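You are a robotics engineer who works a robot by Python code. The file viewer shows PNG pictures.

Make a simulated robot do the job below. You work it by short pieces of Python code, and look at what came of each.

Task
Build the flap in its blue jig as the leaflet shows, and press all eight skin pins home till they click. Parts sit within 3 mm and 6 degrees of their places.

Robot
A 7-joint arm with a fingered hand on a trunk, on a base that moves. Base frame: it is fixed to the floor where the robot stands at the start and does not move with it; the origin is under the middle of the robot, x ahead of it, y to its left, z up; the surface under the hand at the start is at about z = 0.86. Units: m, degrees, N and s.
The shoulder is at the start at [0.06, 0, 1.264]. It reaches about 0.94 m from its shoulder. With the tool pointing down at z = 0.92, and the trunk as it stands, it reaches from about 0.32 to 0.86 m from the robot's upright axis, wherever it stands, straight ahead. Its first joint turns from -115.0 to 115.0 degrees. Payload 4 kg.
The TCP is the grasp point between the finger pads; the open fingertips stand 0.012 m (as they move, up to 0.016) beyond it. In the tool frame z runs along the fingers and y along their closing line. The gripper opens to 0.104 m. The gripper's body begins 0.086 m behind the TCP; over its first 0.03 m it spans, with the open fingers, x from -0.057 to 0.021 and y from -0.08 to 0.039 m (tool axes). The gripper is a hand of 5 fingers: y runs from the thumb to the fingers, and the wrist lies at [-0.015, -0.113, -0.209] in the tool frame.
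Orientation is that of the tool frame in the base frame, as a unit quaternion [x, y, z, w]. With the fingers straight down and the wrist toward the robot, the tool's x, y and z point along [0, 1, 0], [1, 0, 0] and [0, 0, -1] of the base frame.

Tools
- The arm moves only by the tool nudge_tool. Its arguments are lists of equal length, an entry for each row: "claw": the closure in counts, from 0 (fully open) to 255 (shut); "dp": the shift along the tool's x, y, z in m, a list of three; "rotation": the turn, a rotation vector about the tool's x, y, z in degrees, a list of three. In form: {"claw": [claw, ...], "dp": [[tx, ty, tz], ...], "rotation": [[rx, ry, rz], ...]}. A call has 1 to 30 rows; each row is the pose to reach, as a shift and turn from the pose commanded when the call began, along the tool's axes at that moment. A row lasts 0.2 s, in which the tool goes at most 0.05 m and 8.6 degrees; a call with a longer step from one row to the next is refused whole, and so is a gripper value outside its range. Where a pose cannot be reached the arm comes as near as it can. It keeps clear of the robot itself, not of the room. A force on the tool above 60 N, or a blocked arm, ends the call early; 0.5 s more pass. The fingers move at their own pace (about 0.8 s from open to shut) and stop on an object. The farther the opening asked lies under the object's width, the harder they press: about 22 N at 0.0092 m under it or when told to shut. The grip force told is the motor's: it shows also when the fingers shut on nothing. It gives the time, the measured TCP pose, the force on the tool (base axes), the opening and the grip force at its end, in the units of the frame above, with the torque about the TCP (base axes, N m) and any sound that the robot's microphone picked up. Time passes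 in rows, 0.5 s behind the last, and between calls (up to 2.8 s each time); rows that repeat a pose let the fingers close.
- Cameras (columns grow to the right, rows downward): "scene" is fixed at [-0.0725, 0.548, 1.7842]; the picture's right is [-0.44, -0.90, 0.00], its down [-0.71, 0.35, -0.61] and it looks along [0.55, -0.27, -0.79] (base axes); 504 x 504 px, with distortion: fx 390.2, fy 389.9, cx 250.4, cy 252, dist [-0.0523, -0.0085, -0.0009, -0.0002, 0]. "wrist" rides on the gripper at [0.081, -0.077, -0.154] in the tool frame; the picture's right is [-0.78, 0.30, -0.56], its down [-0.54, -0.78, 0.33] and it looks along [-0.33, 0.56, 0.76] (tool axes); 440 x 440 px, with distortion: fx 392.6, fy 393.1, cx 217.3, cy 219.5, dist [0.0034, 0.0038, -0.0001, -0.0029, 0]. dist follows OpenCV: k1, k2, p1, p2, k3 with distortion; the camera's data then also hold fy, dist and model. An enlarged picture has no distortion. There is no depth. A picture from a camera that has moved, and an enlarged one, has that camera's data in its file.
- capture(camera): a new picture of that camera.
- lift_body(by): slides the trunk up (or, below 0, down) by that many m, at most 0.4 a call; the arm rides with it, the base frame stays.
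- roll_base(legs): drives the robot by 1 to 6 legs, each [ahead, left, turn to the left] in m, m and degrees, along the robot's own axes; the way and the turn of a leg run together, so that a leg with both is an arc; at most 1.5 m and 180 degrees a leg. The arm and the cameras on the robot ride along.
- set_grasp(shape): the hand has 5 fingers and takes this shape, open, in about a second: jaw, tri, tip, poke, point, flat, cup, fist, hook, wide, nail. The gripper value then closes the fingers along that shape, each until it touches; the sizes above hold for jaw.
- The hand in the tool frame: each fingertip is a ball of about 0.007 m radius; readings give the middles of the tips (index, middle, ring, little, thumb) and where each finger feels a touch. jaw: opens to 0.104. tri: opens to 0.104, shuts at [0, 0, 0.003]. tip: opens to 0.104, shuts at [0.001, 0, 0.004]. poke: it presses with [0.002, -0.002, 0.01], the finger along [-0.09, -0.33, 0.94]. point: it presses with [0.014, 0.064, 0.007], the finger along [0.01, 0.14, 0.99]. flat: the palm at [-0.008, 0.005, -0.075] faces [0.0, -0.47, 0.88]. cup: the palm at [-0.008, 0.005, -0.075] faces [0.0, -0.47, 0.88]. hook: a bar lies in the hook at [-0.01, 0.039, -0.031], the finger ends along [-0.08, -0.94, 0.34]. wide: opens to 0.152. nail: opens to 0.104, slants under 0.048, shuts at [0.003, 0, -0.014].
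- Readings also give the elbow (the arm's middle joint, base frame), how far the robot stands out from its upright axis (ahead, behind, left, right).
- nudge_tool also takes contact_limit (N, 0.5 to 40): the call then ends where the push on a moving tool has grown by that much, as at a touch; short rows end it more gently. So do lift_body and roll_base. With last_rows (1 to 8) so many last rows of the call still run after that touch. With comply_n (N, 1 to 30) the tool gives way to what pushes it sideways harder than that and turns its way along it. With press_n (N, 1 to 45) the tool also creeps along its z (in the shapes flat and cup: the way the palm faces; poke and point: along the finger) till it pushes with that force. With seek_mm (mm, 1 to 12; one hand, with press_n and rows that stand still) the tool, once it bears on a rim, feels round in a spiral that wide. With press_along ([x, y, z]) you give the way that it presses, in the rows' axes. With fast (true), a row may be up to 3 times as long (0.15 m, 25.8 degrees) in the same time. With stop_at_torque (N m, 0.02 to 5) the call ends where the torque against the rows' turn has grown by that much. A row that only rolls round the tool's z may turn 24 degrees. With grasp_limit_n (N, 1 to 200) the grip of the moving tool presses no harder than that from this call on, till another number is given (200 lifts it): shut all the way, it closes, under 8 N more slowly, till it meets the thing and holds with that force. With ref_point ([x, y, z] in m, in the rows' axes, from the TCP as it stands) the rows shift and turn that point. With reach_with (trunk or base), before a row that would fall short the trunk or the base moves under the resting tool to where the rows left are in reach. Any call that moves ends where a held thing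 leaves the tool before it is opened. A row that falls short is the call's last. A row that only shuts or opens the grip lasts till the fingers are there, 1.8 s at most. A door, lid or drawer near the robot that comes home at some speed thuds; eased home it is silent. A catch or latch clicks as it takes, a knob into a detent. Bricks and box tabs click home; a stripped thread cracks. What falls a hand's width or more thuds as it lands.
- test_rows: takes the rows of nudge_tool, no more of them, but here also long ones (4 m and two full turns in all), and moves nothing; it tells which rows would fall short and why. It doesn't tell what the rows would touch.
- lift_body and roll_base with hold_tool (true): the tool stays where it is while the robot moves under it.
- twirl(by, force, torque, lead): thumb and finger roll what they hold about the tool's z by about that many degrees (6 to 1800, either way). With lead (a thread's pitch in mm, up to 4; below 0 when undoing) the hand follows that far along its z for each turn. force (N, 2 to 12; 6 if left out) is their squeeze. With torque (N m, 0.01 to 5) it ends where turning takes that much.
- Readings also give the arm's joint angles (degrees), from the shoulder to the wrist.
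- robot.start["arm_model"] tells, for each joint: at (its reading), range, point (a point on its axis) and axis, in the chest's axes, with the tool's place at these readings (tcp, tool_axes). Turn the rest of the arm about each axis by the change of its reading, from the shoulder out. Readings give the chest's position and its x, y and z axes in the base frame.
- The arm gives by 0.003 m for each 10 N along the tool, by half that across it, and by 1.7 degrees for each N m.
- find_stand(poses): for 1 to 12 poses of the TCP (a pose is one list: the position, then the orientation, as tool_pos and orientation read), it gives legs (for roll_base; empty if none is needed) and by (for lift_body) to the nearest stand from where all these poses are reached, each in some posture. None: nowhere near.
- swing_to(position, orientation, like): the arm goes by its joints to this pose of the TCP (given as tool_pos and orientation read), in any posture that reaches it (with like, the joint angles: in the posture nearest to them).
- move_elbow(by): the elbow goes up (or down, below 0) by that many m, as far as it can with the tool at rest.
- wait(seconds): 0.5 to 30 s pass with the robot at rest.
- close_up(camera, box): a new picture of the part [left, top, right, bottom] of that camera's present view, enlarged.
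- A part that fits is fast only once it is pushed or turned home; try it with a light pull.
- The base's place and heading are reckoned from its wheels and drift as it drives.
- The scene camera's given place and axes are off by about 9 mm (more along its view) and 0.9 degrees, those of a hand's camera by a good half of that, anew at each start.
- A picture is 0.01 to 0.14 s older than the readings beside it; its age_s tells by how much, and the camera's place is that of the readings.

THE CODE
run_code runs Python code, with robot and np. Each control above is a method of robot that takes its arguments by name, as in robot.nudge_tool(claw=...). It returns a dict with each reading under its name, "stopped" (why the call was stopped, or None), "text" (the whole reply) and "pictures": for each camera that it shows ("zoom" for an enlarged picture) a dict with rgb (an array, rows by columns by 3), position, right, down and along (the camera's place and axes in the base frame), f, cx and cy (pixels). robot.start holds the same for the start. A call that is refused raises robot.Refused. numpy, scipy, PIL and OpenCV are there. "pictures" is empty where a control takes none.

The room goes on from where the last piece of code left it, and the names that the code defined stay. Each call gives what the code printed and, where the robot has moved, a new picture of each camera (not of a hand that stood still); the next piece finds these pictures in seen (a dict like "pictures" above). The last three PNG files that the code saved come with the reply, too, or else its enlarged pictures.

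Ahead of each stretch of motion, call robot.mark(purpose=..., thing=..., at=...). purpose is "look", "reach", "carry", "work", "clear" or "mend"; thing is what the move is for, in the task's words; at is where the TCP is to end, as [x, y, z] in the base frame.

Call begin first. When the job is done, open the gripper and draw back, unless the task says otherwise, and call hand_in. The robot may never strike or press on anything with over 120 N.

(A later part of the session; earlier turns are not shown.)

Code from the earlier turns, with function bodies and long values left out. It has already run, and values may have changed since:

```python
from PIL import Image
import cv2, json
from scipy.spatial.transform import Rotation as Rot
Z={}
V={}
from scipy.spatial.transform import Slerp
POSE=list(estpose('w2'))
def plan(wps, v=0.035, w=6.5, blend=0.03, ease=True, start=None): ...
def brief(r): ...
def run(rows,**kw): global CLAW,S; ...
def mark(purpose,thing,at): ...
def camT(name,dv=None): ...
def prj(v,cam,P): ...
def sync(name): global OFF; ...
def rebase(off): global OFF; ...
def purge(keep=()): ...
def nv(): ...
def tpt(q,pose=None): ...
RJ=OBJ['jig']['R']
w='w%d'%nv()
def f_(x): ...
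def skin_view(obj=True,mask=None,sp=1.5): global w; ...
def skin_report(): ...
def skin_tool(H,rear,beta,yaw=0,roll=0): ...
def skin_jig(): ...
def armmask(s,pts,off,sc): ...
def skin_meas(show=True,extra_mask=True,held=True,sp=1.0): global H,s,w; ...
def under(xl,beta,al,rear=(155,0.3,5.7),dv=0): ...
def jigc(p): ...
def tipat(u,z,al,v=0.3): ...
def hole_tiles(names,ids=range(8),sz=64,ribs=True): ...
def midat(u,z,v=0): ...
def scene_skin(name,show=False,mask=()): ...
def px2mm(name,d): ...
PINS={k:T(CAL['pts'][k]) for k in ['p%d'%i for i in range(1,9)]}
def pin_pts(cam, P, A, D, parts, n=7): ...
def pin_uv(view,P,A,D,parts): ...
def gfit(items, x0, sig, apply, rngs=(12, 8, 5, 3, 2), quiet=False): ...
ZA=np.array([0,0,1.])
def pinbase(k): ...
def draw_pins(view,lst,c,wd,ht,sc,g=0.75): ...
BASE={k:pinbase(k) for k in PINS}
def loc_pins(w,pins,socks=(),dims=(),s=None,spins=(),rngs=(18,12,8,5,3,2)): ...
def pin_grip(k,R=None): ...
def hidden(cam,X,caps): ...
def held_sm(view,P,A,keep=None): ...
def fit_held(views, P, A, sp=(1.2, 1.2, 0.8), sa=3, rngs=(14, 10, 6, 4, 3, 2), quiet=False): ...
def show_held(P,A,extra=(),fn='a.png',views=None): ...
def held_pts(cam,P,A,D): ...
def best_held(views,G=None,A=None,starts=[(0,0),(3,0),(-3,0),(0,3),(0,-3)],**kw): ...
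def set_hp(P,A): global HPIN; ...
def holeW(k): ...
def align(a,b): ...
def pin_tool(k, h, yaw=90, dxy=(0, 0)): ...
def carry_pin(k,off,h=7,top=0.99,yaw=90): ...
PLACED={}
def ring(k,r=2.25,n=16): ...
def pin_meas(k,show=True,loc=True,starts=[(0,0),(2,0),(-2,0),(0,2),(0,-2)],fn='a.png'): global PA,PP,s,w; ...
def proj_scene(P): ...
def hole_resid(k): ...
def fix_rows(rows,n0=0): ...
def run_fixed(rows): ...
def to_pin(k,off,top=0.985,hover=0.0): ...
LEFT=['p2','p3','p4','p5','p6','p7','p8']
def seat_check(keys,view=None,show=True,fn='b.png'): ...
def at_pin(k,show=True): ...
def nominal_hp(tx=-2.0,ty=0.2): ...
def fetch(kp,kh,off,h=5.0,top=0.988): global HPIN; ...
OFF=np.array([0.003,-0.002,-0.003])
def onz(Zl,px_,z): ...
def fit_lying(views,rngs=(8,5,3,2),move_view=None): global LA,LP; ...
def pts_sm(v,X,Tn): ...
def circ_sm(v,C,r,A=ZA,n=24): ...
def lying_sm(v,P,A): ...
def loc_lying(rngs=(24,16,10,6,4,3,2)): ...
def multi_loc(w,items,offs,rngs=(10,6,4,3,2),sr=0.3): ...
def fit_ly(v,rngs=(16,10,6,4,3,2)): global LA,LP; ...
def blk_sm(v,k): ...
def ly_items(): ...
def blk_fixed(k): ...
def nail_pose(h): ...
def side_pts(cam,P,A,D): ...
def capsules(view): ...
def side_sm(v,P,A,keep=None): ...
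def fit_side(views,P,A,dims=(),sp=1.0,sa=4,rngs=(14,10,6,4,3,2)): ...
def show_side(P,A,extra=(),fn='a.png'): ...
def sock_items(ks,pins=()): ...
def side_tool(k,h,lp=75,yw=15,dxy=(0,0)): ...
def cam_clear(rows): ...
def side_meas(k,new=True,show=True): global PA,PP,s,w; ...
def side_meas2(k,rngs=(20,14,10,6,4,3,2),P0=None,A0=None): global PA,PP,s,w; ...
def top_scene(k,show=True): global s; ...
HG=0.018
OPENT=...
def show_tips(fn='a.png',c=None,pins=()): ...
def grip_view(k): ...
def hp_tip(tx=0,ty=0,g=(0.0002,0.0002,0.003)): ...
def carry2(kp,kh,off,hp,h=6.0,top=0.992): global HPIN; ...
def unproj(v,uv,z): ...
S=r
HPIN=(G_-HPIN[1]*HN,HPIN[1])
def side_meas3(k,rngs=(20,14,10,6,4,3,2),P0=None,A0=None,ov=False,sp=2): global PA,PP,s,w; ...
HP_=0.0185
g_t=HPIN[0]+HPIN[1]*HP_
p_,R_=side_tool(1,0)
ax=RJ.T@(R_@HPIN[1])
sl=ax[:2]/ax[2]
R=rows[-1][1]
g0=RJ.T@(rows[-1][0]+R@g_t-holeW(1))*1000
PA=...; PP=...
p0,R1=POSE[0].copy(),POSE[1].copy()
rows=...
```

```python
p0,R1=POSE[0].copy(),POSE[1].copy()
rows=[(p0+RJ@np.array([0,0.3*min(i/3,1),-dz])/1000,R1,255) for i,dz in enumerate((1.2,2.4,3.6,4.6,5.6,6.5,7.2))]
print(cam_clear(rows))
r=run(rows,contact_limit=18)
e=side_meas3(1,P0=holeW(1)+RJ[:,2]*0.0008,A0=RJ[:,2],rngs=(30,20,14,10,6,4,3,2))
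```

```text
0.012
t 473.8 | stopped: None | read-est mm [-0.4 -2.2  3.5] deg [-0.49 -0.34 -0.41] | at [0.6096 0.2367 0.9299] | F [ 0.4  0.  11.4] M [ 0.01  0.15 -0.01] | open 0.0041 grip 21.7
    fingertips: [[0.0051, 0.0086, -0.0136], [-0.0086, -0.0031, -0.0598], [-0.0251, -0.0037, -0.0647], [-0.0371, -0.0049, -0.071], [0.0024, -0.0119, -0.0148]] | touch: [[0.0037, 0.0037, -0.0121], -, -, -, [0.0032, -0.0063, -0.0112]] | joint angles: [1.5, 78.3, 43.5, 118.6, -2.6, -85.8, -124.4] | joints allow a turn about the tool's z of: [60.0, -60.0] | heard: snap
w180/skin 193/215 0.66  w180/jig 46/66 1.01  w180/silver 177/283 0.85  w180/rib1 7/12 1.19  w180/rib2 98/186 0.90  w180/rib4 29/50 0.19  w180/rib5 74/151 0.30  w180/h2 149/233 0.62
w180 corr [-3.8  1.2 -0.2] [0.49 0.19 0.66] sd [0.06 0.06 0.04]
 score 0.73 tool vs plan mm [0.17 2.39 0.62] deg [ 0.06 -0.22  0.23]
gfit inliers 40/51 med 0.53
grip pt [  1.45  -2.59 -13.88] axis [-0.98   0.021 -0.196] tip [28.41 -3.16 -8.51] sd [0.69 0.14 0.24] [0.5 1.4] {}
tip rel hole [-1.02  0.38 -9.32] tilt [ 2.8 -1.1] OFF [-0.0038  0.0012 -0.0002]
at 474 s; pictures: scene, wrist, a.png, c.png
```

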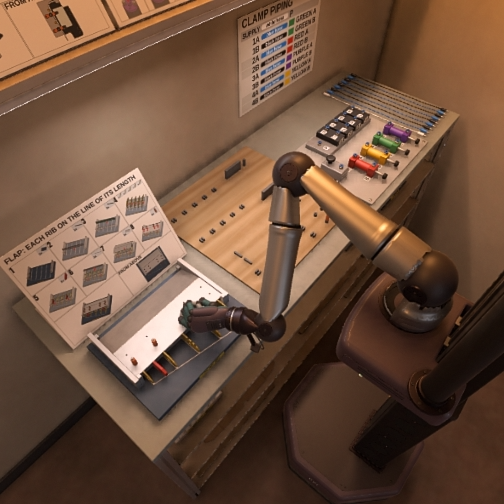

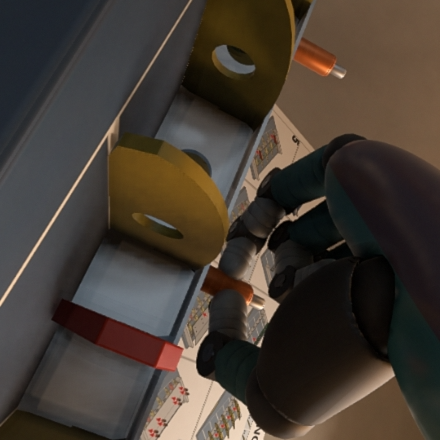

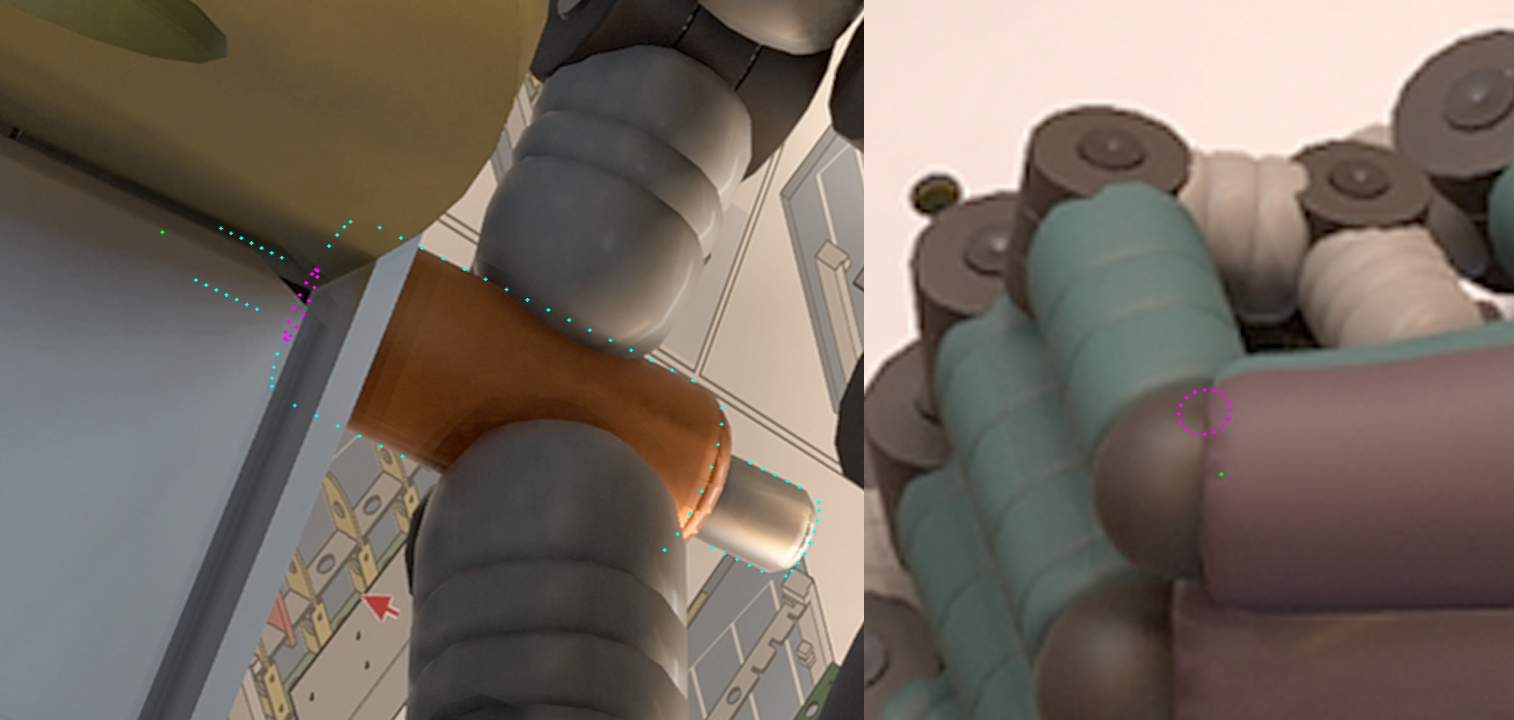

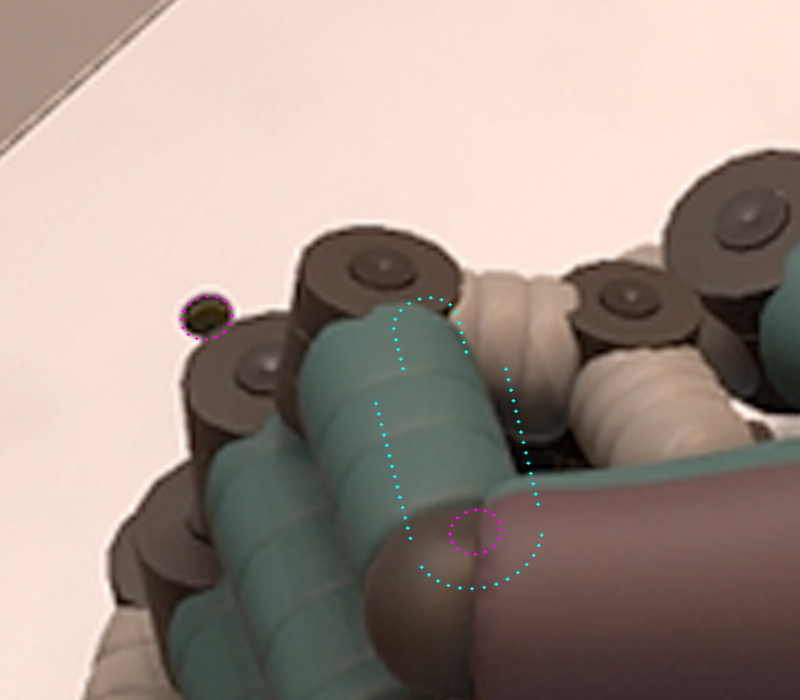

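```python
PLACED[1]=holeW(1); GP=np.array([0.0006,0.0017,0.0035])
p0,Rt=POSE[0].copy(),POSE[1].copy()
mark('clear','skin pin',p0+[0,0,0.04])
r=run([(p0+[0,0,0.002],Rt,240),(p0+[0,0,0.005],Rt,212)])
assert S['opening']>0.015, S['opening']
rebase(np.array([0.0027,-0.0022,-0.002])); p0=POSE[0].copy()
pg,Rp=pin_grip('p4'); sl_=Slerp([0,1],Rot.from_matrix(np.array([Rt,Rp]))); ph=pg+[0,0,0.05]
W_=[(p0+[-0.002,0,0.040],Rt,212,0.016),(p0+[-0.012,-0.03,0.068],sl_(0.08).as_matrix(),212,0.035),(np.r_[pg[0],pg[1]+0.07,0.975],sl_(0.96).as_matrix(),212),(ph,Rp,212,0.03)]
rows=plan(W_,v=0.046,w=7.5,blend=0.035); print(cam_clear(rows))
mark('reach','skin pin',pg)
r=run_fixed(rows)
if not r['stopped']:
    r=robot.set_grasp(shape='tri'); S=r; CLAW=0; brief(r)
    seat_check([3,2,1])
    skin_view(mask=OPENT); gone=[q for q in PINS if q not in LEFT]
    loc_pins(w,['p4','p5','p6','p7'],socks=gone,rngs=(22,16,10,6,4,3,2)); sync(w); print('OFF',OFF.round(4),'off the grip pose',((POSE[0]-pg)*1000).round(1))
    Image.fromarray(draw_pins(w,[(BASE[q],ZA,'bpus' if q in LEFT else 's') for q in PINS],(600,1330),1200,860,0.8)).save('a.png')
```

```text
t 474.8 | stopped: None | read-est mm [-0.7 -0.4 -5.2] deg [-0.84  0.26 -0.66] | at [0.6094 0.2369 0.939 ] | F [-0.6  0.6 -0.7] M [-0.02  0.01 -0.01] | open 0.019 grip 0.0
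    fingertips: [[0.0033, 0.0166, -0.0138], [-0.0082, -0.004, -0.0508], [-0.0256, -0.0073, -0.0581], [-0.0367, -0.0072, -0.0662], [0.0028, -0.0177, -0.0149]] | joint angles: [1.6, 78.0, 43.5, 119.0, -2.2, -85.6, -124.4] | joints allow a turn about the tool's z of: [60.0, -60.0]
0.024
landing error removed mm [-5.8  1.3  4.3]
t 480.2 | stopped: None | read-est mm [-5.7  2.1  3. ] deg [-0.57  0.05 -0.45] | at [ 0.5672 -0.4156  0.9459] | F [ 0.3  0.3 -0.6] M [ 0.03 -0.06 -0.02] | open 0.0191 grip 0.0
    fingertips: [[0.0033, 0.0166, -0.0138], [-0.0081, -0.0039, -0.0468], [-0.0251, -0.0068, -0.0556], [-0.0364, -0.0081, -0.0619], [0.0028, -0.0177, -0.0149]] | joint angles: [72.7, 50.2, 27.1, 91.0, 26.6, 23.2, -81.5] | joints allow a turn about the tool's z of: [230.0, -140.0]
   lands read-est [ 0.1  0.8 -1.3]
t 481.1 | stopped: None | read-est mm [ 0.2  0.9 -1.2] deg [-0.57  0.05 -0.45] | at [ 0.5614 -0.4143  0.9502] | F [-1.1 -0.6 -0.3] M [-0.04 -0.02  0.  ] | open 0.097 grip 0.1
    fingertips: [[0.0076, 0.0575, 0.0031], [-0.0095, 0.0558, 0.0049], [-0.0251, -0.0068, -0.0556], [-0.0364, -0.0081, -0.0619], [0.0007, -0.0579, 0.0015]] | joint angles: [72.7, 50.2, 27.1, 91.0, 26.6, 23.2, -81.5]
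(18, 130) base rel hole [0.02 0.03 0.86] tilt [-0.3  0.3]
(18, 65) base rel hole [0.03 0.04 0.88] tilt [0.  0.2]
(18, -65) base rel hole [0.17 0.22 1.49] tilt [-1.4  0.8]
gfit inliers 220/225 med 0.22
tool vs plan [ 0.75  1.33 -1.46] [-0.24  0.09 -0.6 ] sd [0.23 0.15 0.25] {}
OFF [ 0.0034 -0.0018 -0.0025] off the grip pose [ 0.8  1.3 48.5]
at 481 s; pictures: scene, wrist, b.png, a.png
```

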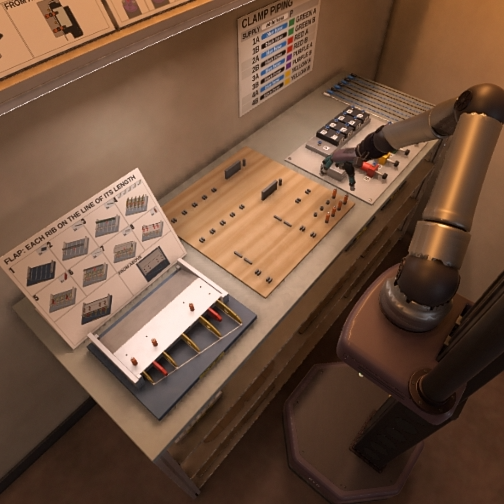

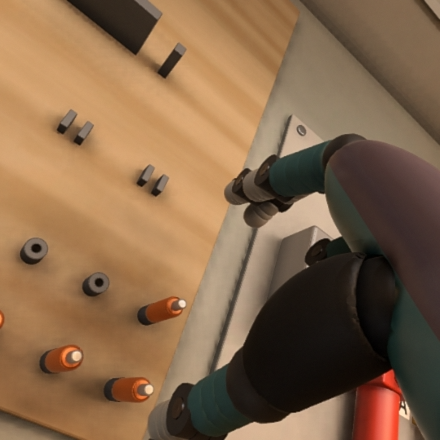

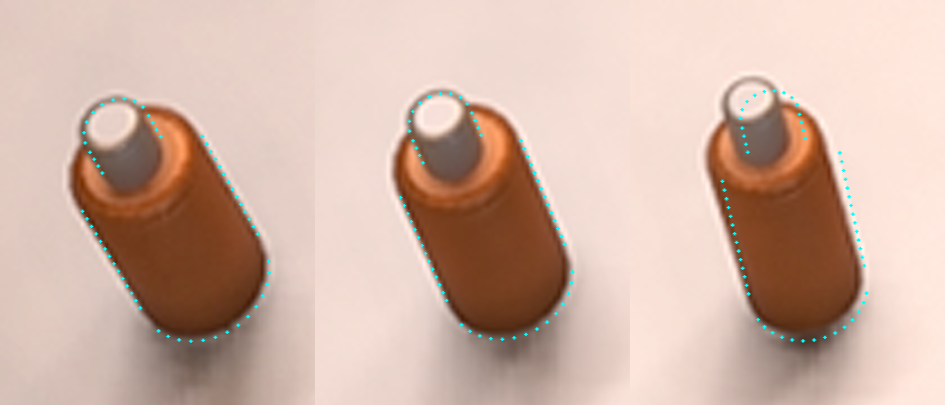

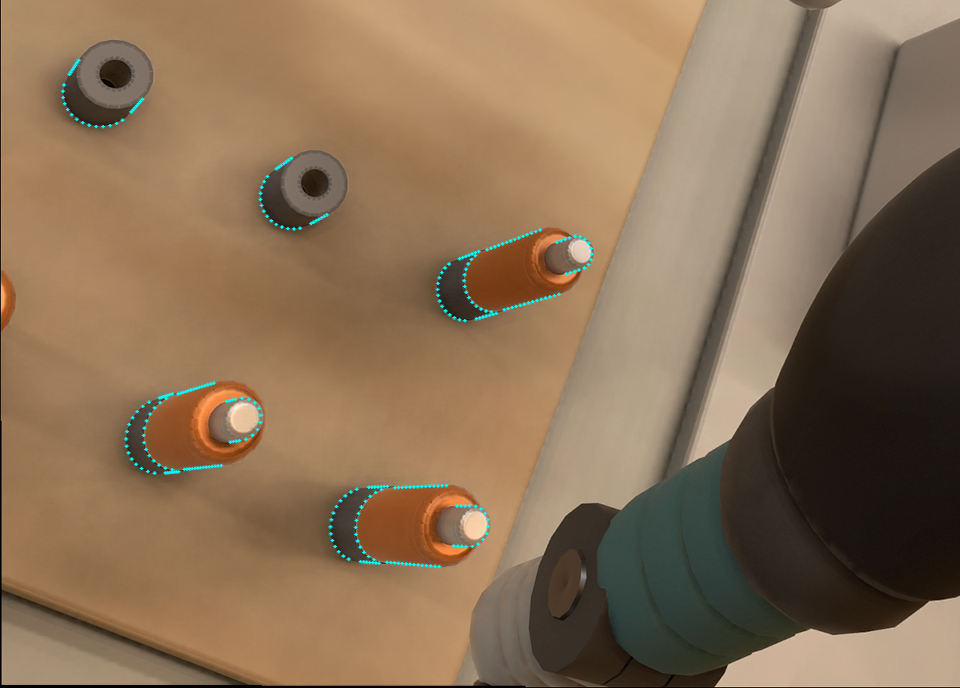

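```python
pg,Rp=pin_grip('p4'); p0,R1=POSE[0].copy(),POSE[1].copy(); sl_=Slerp([0,1],Rot.from_matrix(np.array([R1,Rp])))
pt=pg+[0,-0.0006,0]
rows=[]
for h,f,c in ((46,0.2,70),(42,0.5,140),(36,0.8,204),(29,1,204),(20,1,204),(11,1,204),(4,1,204),(0,1,204)):
    rows.append((np.r_[(p0+(pt-p0)*f)[:2],pg[2]+h/1000],sl_(f).as_matrix(),c))
r=run(rows)
at_pin('p4',show=False)
def show_tips(fn='a.png',c=None,pins=()):
    im=draw_pins(w,[(P,A,'bpu') for P,A in pins],POSE[0] if c is None else c,480,480,2); off=Z['last']['off']; cam=camT(w)
    for i in (0,1,4):
        X=tpt(S['fingertips'][i]); uv,d=prj(V[w],cam,X[None]); rr=V[w]['f']*0.007/d[0]
        cv2.circle(im,tuple(np.round((uv[0]*2+off)*16).astype(int).tolist()),int(rr*2*16),(255,255,0),1,cv2.LINE_AA,4)
    Image.fromarray(im).save(fn)
show_tips(pins=[(BASE['p4'],ZA)])
```

```text
t 483.3 | stopped: None | read-est mm [-0.5 -0.8  0.9] deg [-0.47  0.11  0.13] | at [ 0.5614 -0.4149  0.9002] | F [ 0.5 -0.   0.1] M [-0.01 -0.    0.01] | open 0.0202 grip 0.1
    fingertips: [[0.0091, 0.0175, 0.0036], [-0.0092, 0.0168, 0.0034], [-0.0251, -0.0068, -0.0556], [-0.0364, -0.0081, -0.0619], [0.0004, -0.019, 0.0021]] | joint angles: [73.7, 57.2, 28.4, 89.3, 25.6, 19.6, -85.1] | joints allow a turn about the tool's z of: [360.0, -140.0]
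gfit inliers 314/327 med 0.34
tool vs plan [-0.19 -1.08  0.55] [-0.39 -0.01 -0.08] sd [0.04 0.03 0.11] {}
OFF [ 0.0034 -0.0019 -0.0024] off the grip pose [-0.2 -1.7  0.5]
at 483 s; pictures: scene, wrist, a.png
```

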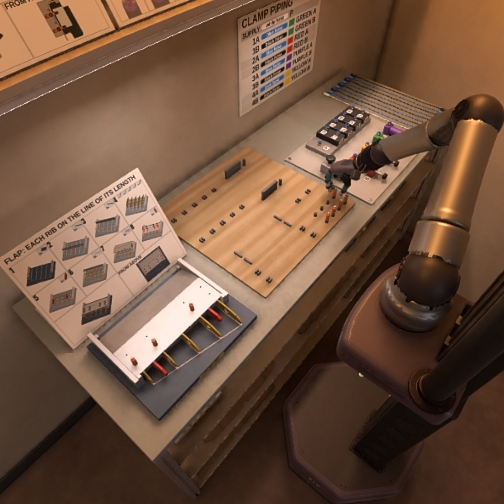

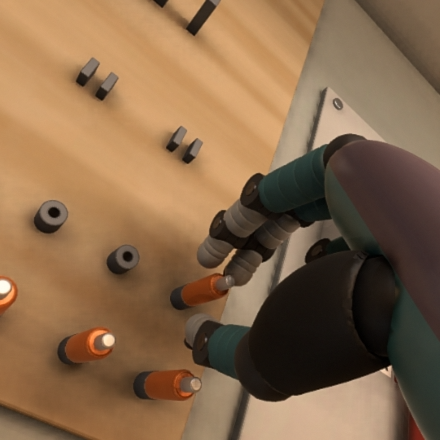

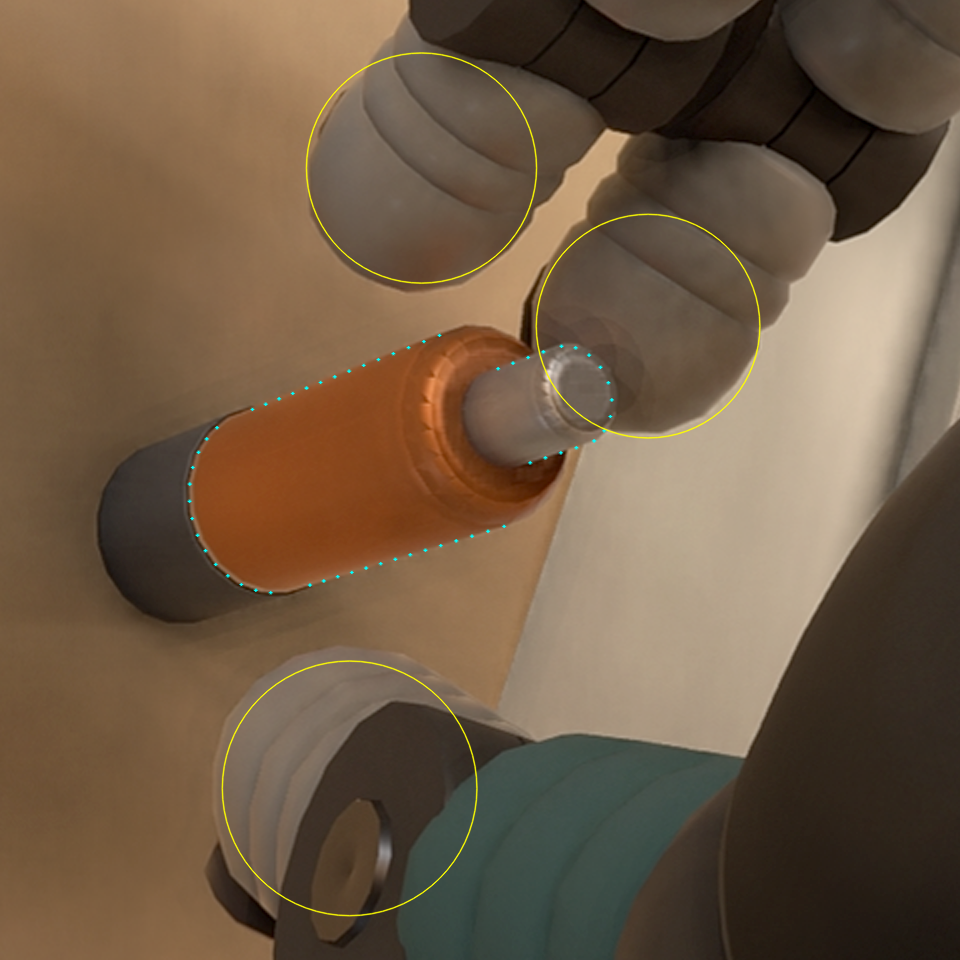

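```python
pt=pg+[0,-0.0002,0.0002]
r=run([(pt,Rp,218)])
at_pin('p4',show=False); show_tips(pins=[(BASE['p4'],ZA)]); print('pin in hand',(POSE[1].T@(BASE['p4']+ZA*HG-POSE[0])*1000).round(2))
```

```text
t 484.2 | stopped: None | read-est mm [ 0.5 -0.9  0.1] deg [-0.47  0.11  0.13] | at [ 0.5614 -0.4145  0.9004] | F [-0.  -0.5 -0.5] M [ 0.03 -0.01 -0.02] | open 0.0166 grip 0.1
    fingertips: [[0.0094, 0.0153, 0.0044], [-0.009, 0.015, 0.004], [-0.0248, -0.0069, -0.0559], [-0.0364, -0.0081, -0.0619], [-0.0004, -0.0144, 0.0025]] | joint angles: [73.7, 57.2, 28.5, 89.5, 25.6, 19.4, -85.2] | joints allow a turn about the tool's z of: [360.0, -140.0]
gfit inliers 315/325 med 0.33
tool vs plan [-0.36  0.    0.08] [-0.4  -0.03 -0.1 ] sd [0.04 0.04 0.11] {}
OFF [ 0.0032 -0.0015 -0.0024] off the grip pose [-0.4 -0.2  0.3]
pin in hand [0.83 2.06 3.78]
at 484 s; pictures: scene, wrist, a.png
```

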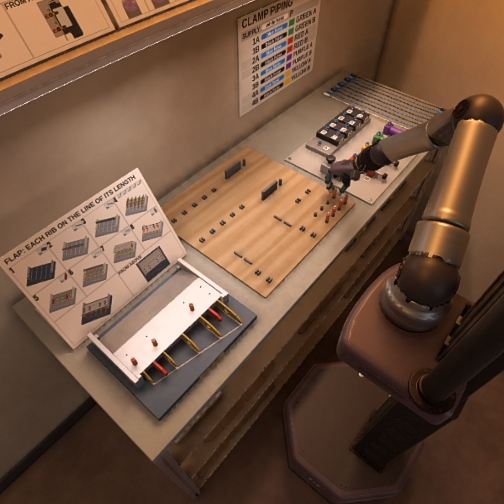

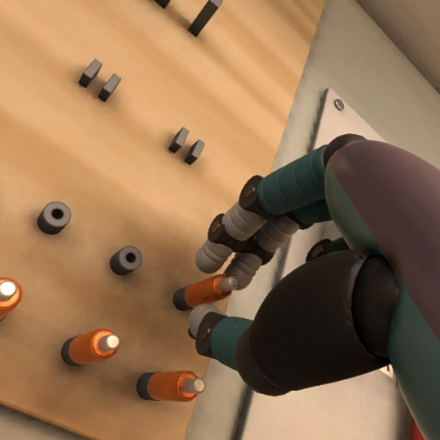

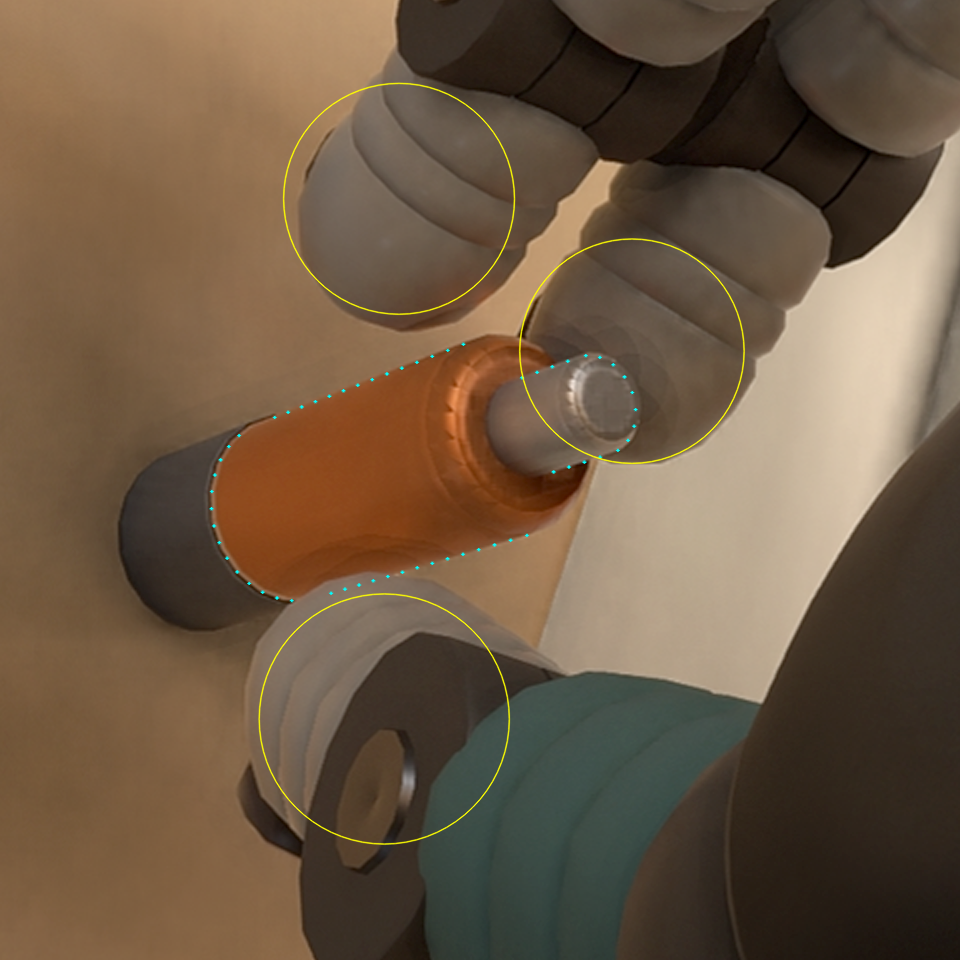

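```python
r=run([(POSE[0].copy(),POSE[1].copy(),255)],grasp_limit_n=5)
def grip_view(k,dz=0.0):
    global PP,PA
    skin_view(); gone=[q for q in PINS if q not in LEFT]
    loc_pins(w,[q for q in LEFT if q!=k],socks=gone+[k],rngs=(16,10,6,4,3,2)); sync(w); print('off the grip pose',((POSE[0]-pin_grip(k)[0])*1000).round(1))
    V[w]['mask']=[]
    PP,PA=best_held([w],tpt([0.0003,0.0015,0.003]),ZA,starts=[(0,0),(0,3),(3,0),(-3,0),(0,-3)],sp=(0.8,0.8,0.6),sa=3)
    print('base rel socket',((PP-BASE[k])*1000).round(2),np.degrees(PA[:2]).round(1))
    show_tips(pins=[(PP,PA)]); purge([w])
grip_view('p4')
```

```text
t 485.7 | stopped: None | read-est mm [ 0.5 -0.7  0.1] deg [-0.08  0.14  0.22] | at [ 0.5611 -0.4145  0.9004] | F [0.1 0.4 1. ] M [ 0.02 -0.01  0.01] | open 0.004 grip 3.6
    mean force: [0.03, -0.05, 0.16] | fingertips: [[0.0085, 0.009, 0.0039], [-0.0093, 0.007, 0.0043], [-0.0249, -0.0072, -0.0615], [-0.0359, -0.0073, -0.0673], [0.0001, -0.0113, 0.0036]] | touch: [[0.0052, 0.0047, 0.0037], [-0.0039, 0.004, 0.0031], -, -, [0.0007, -0.0041, 0.0025]] | joint angles: [73.7, 57.2, 28.5, 89.5, 25.6, 19.4, -85.2] | joints allow a turn about the tool's z of: [360.0, -140.0]
gfit inliers 266/270 med 0.25
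tool vs plan [-0.01 -0.03  0.04] [-0.13 -0.05  0.05] sd [0.04 0.04 0.12] {}
off the grip pose [-0.4 -0.2  0.3]
(0, 0) [0.83] grip pt [1.27 1.08 3.36] tilt [ 0.4 -2. ] tip [ 1.06  2.07 31.34]
(0, 3) [0.58] grip pt [0.77 1.53 3.08] tilt [-1.8  0.2] tip [ 1.67  1.45 31.07]
(3, 0) [0.55] grip pt [0.72 1.56 3.1 ] tilt [-2.1  0.1] tip [ 1.77  1.49 31.08]
(-3, 0) [0.85] grip pt [1.27 1.06 3.34] tilt [ 0.5 -2. ] tip [ 1.02  2.05 31.32]
(0, -3) [0.85] grip pt [1.29 1.08 3.33] tilt [ 0.4 -2.1] tip [ 1.1   2.1  31.31]
base rel socket [-0.35  0.08  0.49] [-2.1  1. ]
at 486 s; pictures: scene, wrist, a.png
```

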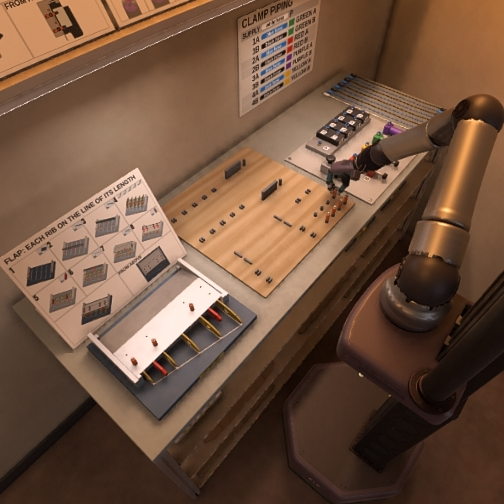

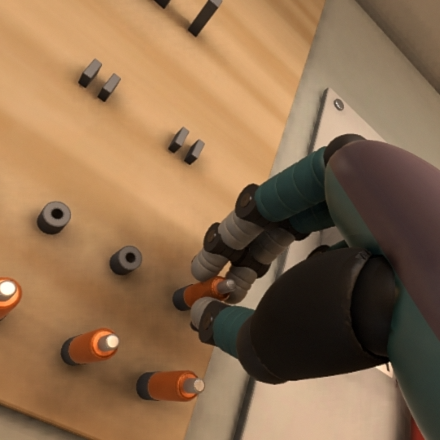

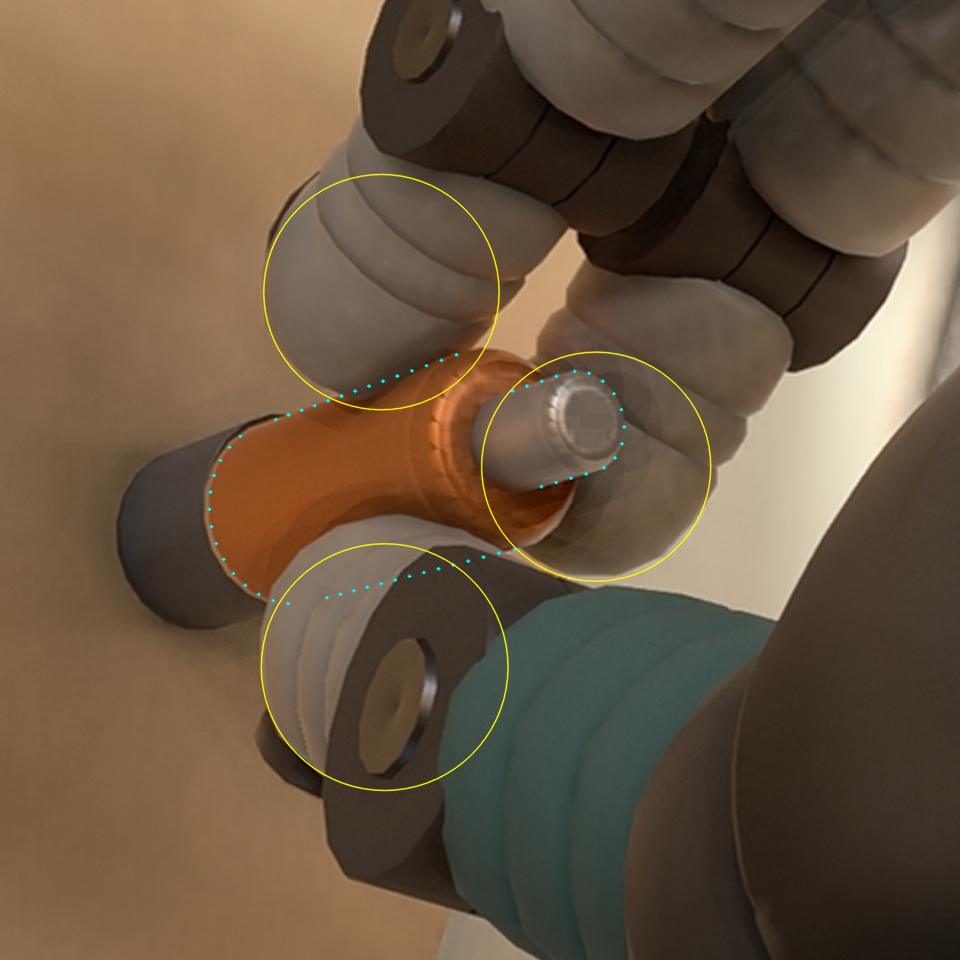

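```python
set_hp(PP,PA); p0,R1=POSE[0].copy(),POSE[1].copy()
mark('carry','skin pin',pin_tool(7,6)[0])
r=run([(p0+[0,0,z/1000],R1,255) for z in (1.5,3,4.5,6)])
grip_view('p4')
```

```text
t 486.9 | stopped: None | read-est mm [0.4 0.8 0.2] deg [0.06 0.19 0.17] | at [ 0.5611 -0.4145  0.9065] | F [ 0.1 -0.2 -0.2] M [-0.03  0.01  0.01] | open 0.005 grip 4.8
    fingertips: [[0.0085, 0.009, 0.0039], [-0.0073, 0.0064, 0.0043], [-0.0251, -0.0046, -0.0638], [-0.0373, -0.0057, -0.0681], [-0.0003, -0.0106, 0.0025]] | touch: [[0.0058, 0.0047, 0.0036], [-0.0041, 0.0042, 0.0041], -, -, [0.0019, -0.0043, 0.0018]] | joint angles: [73.6, 56.4, 28.3, 89.5, 25.6, 20.0, -84.6] | joints allow a turn about the tool's z of: [360.0, -140.0]
gfit inliers 267/271 med 0.27
tool vs plan [ 0.61 -0.14 -0.46] [ 0.03 -0.01 -0.  ] sd [0.05 0.05 0.13] {}
off the grip pose [ 0.2 -0.4  5.9]
(0, 0) [0.85] grip pt [1.28 1.1  3.38] tilt [ 0.1 -0.2] tip [ 1.24  1.2  31.38]
(0, 3) [0.69] grip pt [1.05 1.33 3.22] tilt [-1.  1.] tip [ 1.53  0.86 31.22]
(3, 0) [0.6] grip pt [0.7  0.95 3.27] tilt [-2.5 -0.7] tip [ 1.93  1.32 31.24]
(-3, 0) [0.85] grip pt [1.3  1.08 3.35] tilt [ 0.1 -0.2] tip [ 1.23  1.18 31.35]
(0, -3) [0.87] grip pt [1.3  1.1  3.36] tilt [ 0.1 -0.2] tip [ 1.24  1.21 31.36]
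base rel socket [-0.27  0.1   6.  ] [-0.3  0.6]
at 487 s; pictures: scene, wrist, a.png
```

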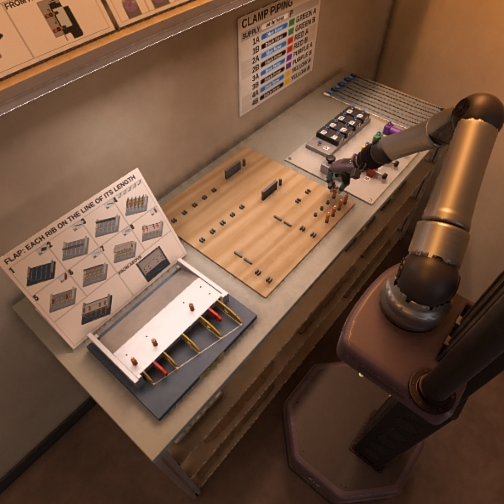

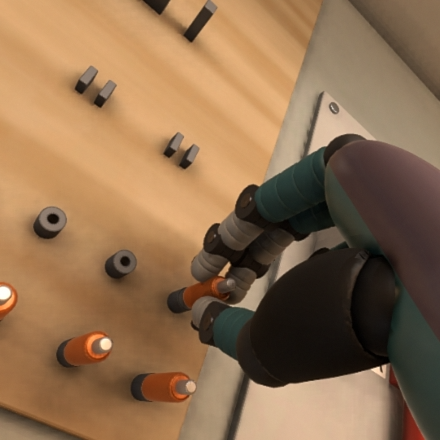

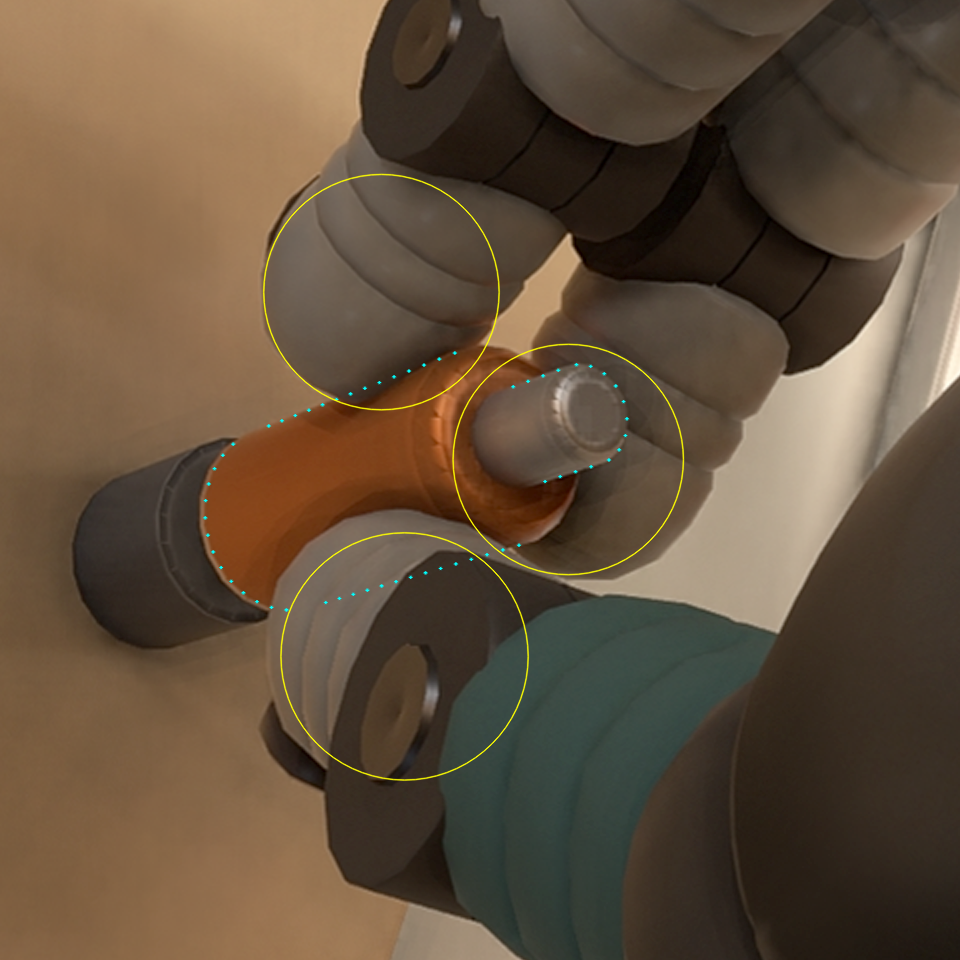

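```python
set_hp(PP,PA)
def carry3(kp,kh,off,h=6.0,top=0.994,lift=(3,9,19),vv=0.043):
    Rp=POSE[1].copy()
    rebase(off); p0=POSE[0].copy(); ph,Rh=pin_tool(kh,h); sl_=Slerp([0,1],Rot.from_matrix(np.array([Rp,Rh])))
    mark('carry','skin pin',ph)
    d=ph-p0; d[2]=0; d/=np.linalg.norm(d)
    rows=[(p0+[0,0,z/1000],Rp,255) for z in lift]
    rows+=plan([(np.r_[p0[:2],0.957],Rp,255,0.019),(np.r_[(p0+d*0.05)[:2],0.977],sl_(0.04).as_matrix(),255,0.028),(np.r_[(ph-d*0.04)[:2],top],sl_(0.98).as_matrix(),255),(np.r_[ph[:2],ph[2]+0.018],Rh,255,0.026),(ph,Rh,255,0.011)],v=vv,w=7,blend=0.03,start=rows[-1])
    print(len(rows),[(round(float(np.linalg.norm((x[0]-p0)[:2])*1000)),round(float(x[0][2]*1000))) for x in rows[:9]],[(round(float(np.linalg.norm((x[0]-ph)[:2])*1000)),round(float(x[0][2]*1000))) for x in rows[-7:]])
    cl=9
    for a,b in zip(rows[:-1],rows[1:]):
        for f in np.linspace(0,1,6):
            q=a[0]*(1-f)+b[0]*f
            for Pq in list(PLACED.values())+[BASE[k] for k in LEFT if k!=kp]:
                cl=min(cl,max(np.linalg.norm((q-Pq)[:2])-0.012,q[2]-0.032-(Pq[2]+0.034)))
    print('clear of other pins',round(cl,3))
    assert cl>0.012 and len(rows)<=30
    r=run_fixed(rows); LEFT.remove(kp); return r
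r=carry3('p4',7,np.array([-0.0045,0.0008,-0.0012]))
```

```text
29 [(0, 911), (0, 917), (0, 927), (0, 936), (1, 955), (23, 966), (50, 976), (91, 978), (134, 979)] [(115, 992), (72, 993), (35, 991), (12, 979), (0, 968), (0, 959), (0, 955)]
clear of other pins 0.007
Traceback (most recent call last):
  File "code310", line 19, in <module>
    r=carry3('p4',7,np.array([-0.0045,0.0008,-0.0012]))
  File "code310", line 17, in carry3
    assert cl>0.012 and len(rows)<=30
           ^^^^^^^^^^^^^^^^^^^^^^^^^^
AssertionError
at 487 s; pictures: none, as the robot has not moved
```

```python
def carry3(kp,kh,off,h=6.0,top=1.0,lift=(3,9,19),vv=0.044):
    Rp=POSE[1].copy()
    rebase(off); p0=POSE[0].copy(); ph,Rh=pin_tool(kh,h); sl_=Slerp([0,1],Rot.from_matrix(np.array([Rp,Rh])))
    mark('carry','skin pin',ph)
    d=ph-p0; d[2]=0; L=np.linalg.norm(d); d/=L
    rows=[(p0+[0,0,z/1000],Rp,255) for z in lift]
    fm=(0.16-p0[1])/(ph[1]-p0[1]); W_=[(np.r_[p0[:2],0.957],Rp,255,0.019),(np.r_[(p0+d*0.05)[:2],0.978],sl_(0.04).as_matrix(),255,0.03)]
    if ph[1]>0.26: W_+=[(np.r_[(p0+d*L*fm)[:2],top],sl_(fm).as_matrix(),255),(np.r_[(ph-d*0.045)[:2],top-0.004],sl_(0.98).as_matrix(),255)]
    else: W_+=[(np.r_[(ph-d*0.045)[:2],top-0.006],sl_(0.98).as_matrix(),255)]
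    W_+=[(np.r_[ph[:2],ph[2]+0.018],Rh,255,0.028),(ph,Rh,255,0.011)]
    rows+=plan(W_,v=vv,w=7,blend=0.03,start=rows[-1])
    print(len(rows),[(round(float(np.linalg.norm((x[0]-p0)[:2])*1000)),round(float(x[0][2]*1000))) for x in rows[:9]],[(round(float(np.linalg.norm((x[0]-ph)[:2])*1000)),round(float(x[0][2]*1000))) for x in rows[-7:]])
    cl=9
    for a,b in zip(rows[:-1],rows[1:]):
        for f in np.linspace(0,1,6):
            q=a[0]*(1-f)+b[0]*f
            for Pq in list(PLACED.values())+[BASE[k] for k in LEFT if k!=kp]:
                cl=min(cl,max(np.linalg.norm((q-Pq)[:2])-0.012,q[2]-0.032-(Pq[2]+0.034)))
    print('clear of other pins',round(cl,3))
    assert cl>0.012 and len(rows)<=30
    r=run_fixed(rows); LEFT.remove(kp); return r
r=carry3('p4',7,np.array([-0.0045,0.0008,-0.0012]))
```

```text
29 [(0, 911), (0, 917), (0, 927), (0, 936), (1, 954), (23, 967), (52, 977), (93, 980), (136, 982)] [(114, 997), (71, 996), (36, 991), (11, 979), (0, 967), (0, 959), (0, 955)]
clear of other pins 0.015
landing error removed mm [-4.5 -0.7  5.7]
t 493.9 | stopped: None | read-est mm [-3.3 -0.3  5.4] deg [ 0.37 -0.05  0.2 ] | at [0.6348 0.4327 0.9494] | F [0.5 0.4 0.1] M [0.02 0.   0.  ] | open 0.0024 grip 5.0
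    fingertips: [[0.0088, 0.0105, 0.0036], [-0.0095, 0.0058, 0.0024], [-0.0242, -0.0049, -0.0635], [-0.0364, -0.0062, -0.0688], [-0.0002, -0.0091, 0.0031]] | touch: [[0.0048, 0.006, 0.0042], [-0.0037, 0.0047, 0.0037], -, -, [0.0019, -0.0036, 0.0028]] | joint angles: [-19.6, 63.7, 31.0, 62.9, 7.8, 37.6, -66.4] | joints allow a turn about the tool's z of: [160.0, -50.0]
   lands read-est [ 1.2  0.4 -0.3]
at 494 s; pictures: scene, wrist
```

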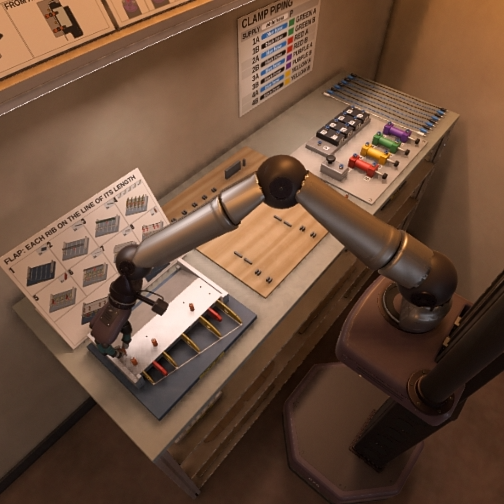

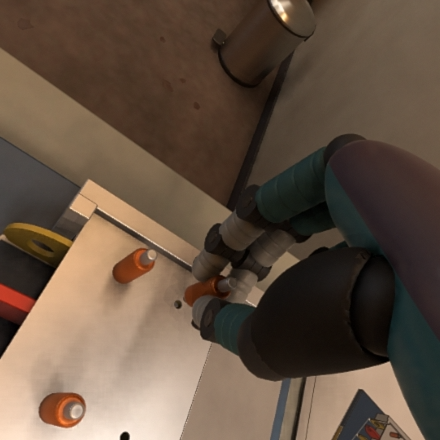

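```python
e=pin_meas(7); print(hole_resid(7))
```

```text
w186/skin 245/284 0.16  w186/jig 180/251 0.62  w186/rib3 82/139 0.81  w186/h1 34/34 0.75
w186 corr [-4.9  1.8 -2. ] [-0.19  0.18 -0.45] sd [0.08 0.12 0.12]
 score 0.85 tool vs plan mm [-0.81  1.14 -1.22] deg [ 0.27  0.07 -0.35]
(0, 0) [0.79 0.87] grip pt [1.48 1.35 2.74] tilt [ 0.7 -0.8] tip [ 1.14  1.72 30.74]
(2, 0) [0.75 0.88] grip pt [1.5  1.33 2.78] tilt [ 0.9 -0.9] tip [ 1.07  1.79 30.77]
(-2, 0) [0.84 0.85] grip pt [1.45 1.37 2.74] tilt [ 0.6 -0.6] tip [ 1.18  1.67 30.74]
(0, 2) [0.86 0.85] grip pt [1.46 1.37 2.73] tilt [ 0.5 -0.7] tip [ 1.2   1.69 30.72]
(0, -2) [0.79 0.85] grip pt [1.49 1.33 2.77] tilt [ 0.8 -0.8] tip [ 1.09  1.75 30.76]
tip rel hole [0.41 2.18 5.12] pin tilt [-0.4 -0.7] OFF [-0.0049  0.0018 -0.002 ]
[-0.076  -0.0547]
at 494 s; pictures: a.png
```

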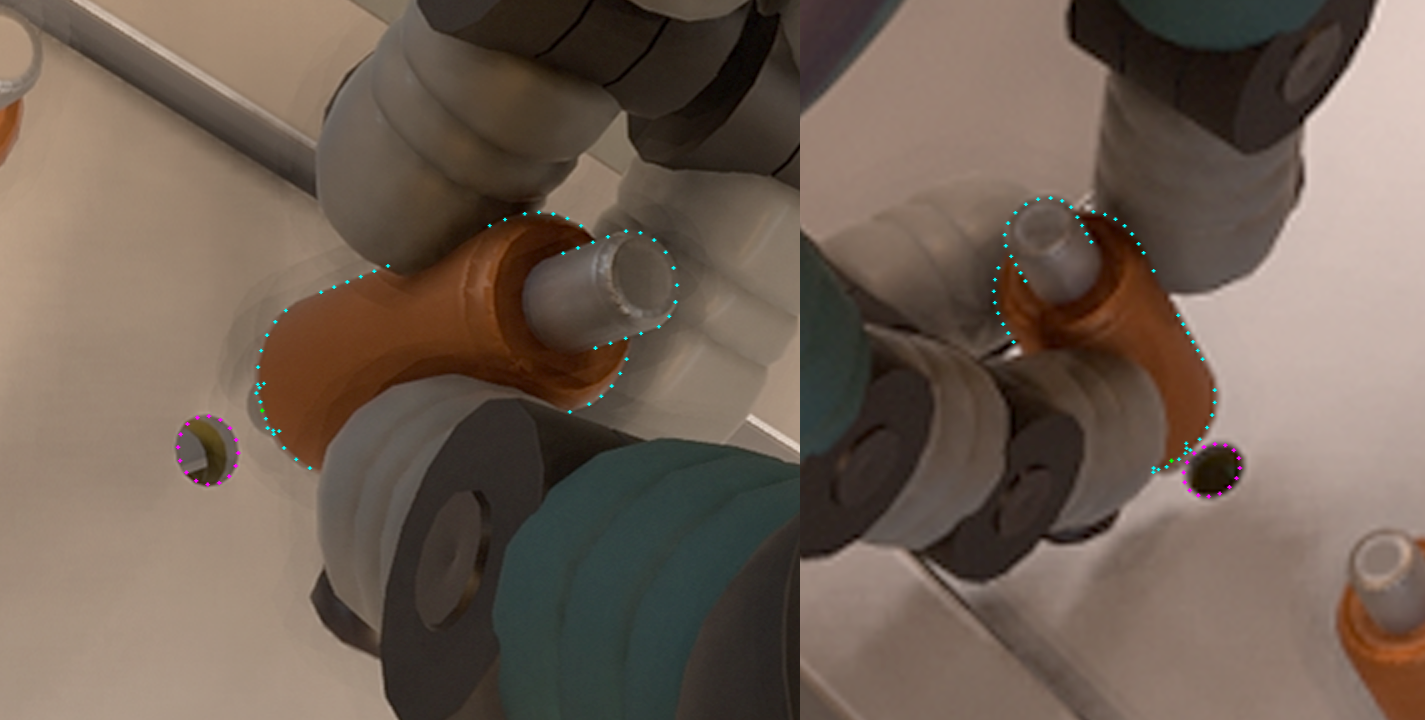

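```python
def insert(k,e,lim=3.5):
    hs=[e[2]-1.0,e[2]-2.2]; fs=[0.6,1.0]
    h=hs[-1]
    while h>-5.0: h=max(h-1.6,-5.0); hs.append(h); fs.append(1.0)
    R1=POSE[1].copy(); rows=[]
    for i,(h,f) in enumerate(zip(hs,fs)): rows.append(pin_tool(k,h,dxy=e[:2]*(1-f))+(255,))
    mark('carry','skin pin',rows[-1][0])
    return run(rows,contact_limit=lim)
r=insert(7,e)
e=pin_meas(7)
```

```text
t 495.6 | stopped: None | read-est mm [-0.8 -1.   1.6] deg [0.08 0.04 0.67] | at [0.6304 0.4317 0.9435] | F [ 1.  -0.6  3. ] M [ 0.04  0.01 -0.01] | open 0.0025 grip 4.9
    fingertips: [[0.0084, 0.0088, 0.0036], [-0.0095, 0.0058, 0.0024], [-0.0242, -0.0049, -0.0635], [-0.0364, -0.0062, -0.0688], [-0.0002, -0.0091, 0.0031]] | touch: [[0.0054, 0.0066, 0.0041], [-0.0042, 0.003, 0.0056], -, -, [0.001, -0.0047, 0.0023]] | joint angles: [-20.0, 64.6, 30.6, 62.1, 7.4, 38.5, -66.4] | joints allow a turn about the tool's z of: [160.0, -50.0]
w187/skin 245/282 0.24  w187/jig 176/239 0.56  w187/rib1 6/10 0.38  w187/rib3 53/113 1.21  w187/h1 46/46 0.47
w187 corr [-4.5  1.4 -1.6] [-0.22  0.2  -0.46] sd [0.07 0.09 0.1 ]
 score 0.88 tool vs plan mm [-0.12  0.23  0.92] deg [-0.13  0.22  0.13]
(0, 0) [0.82 0.91] grip pt [1.41 1.39 2.32] tilt [ 2.5 -2.1] tip [ 0.16  2.41 30.27]
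(2, 0) [0.8  0.91] grip pt [1.42 1.38 2.32] tilt [ 2.6 -2.2] tip [ 0.15  2.44 30.27]
(-2, 0) [0.8  0.85] grip pt [1.4  1.39 2.33] tilt [ 2.5 -2. ] tip [ 0.17  2.39 30.29]
(0, 2) [0.82 0.86] grip pt [1.4  1.39 2.34] tilt [ 2.5 -2.1] tip [ 0.18  2.41 30.29]
(0, -2) [0.78 0.91] grip pt [1.42 1.38 2.31] tilt [ 2.6 -2.2] tip [ 0.14  2.44 30.26]
tip rel hole [-0.03 -0.13 -2.1 ] pin tilt [-1.8 -1.3] OFF [-0.0045  0.0014 -0.0016]
at 496 s; pictures: scene, wrist, a.png
```

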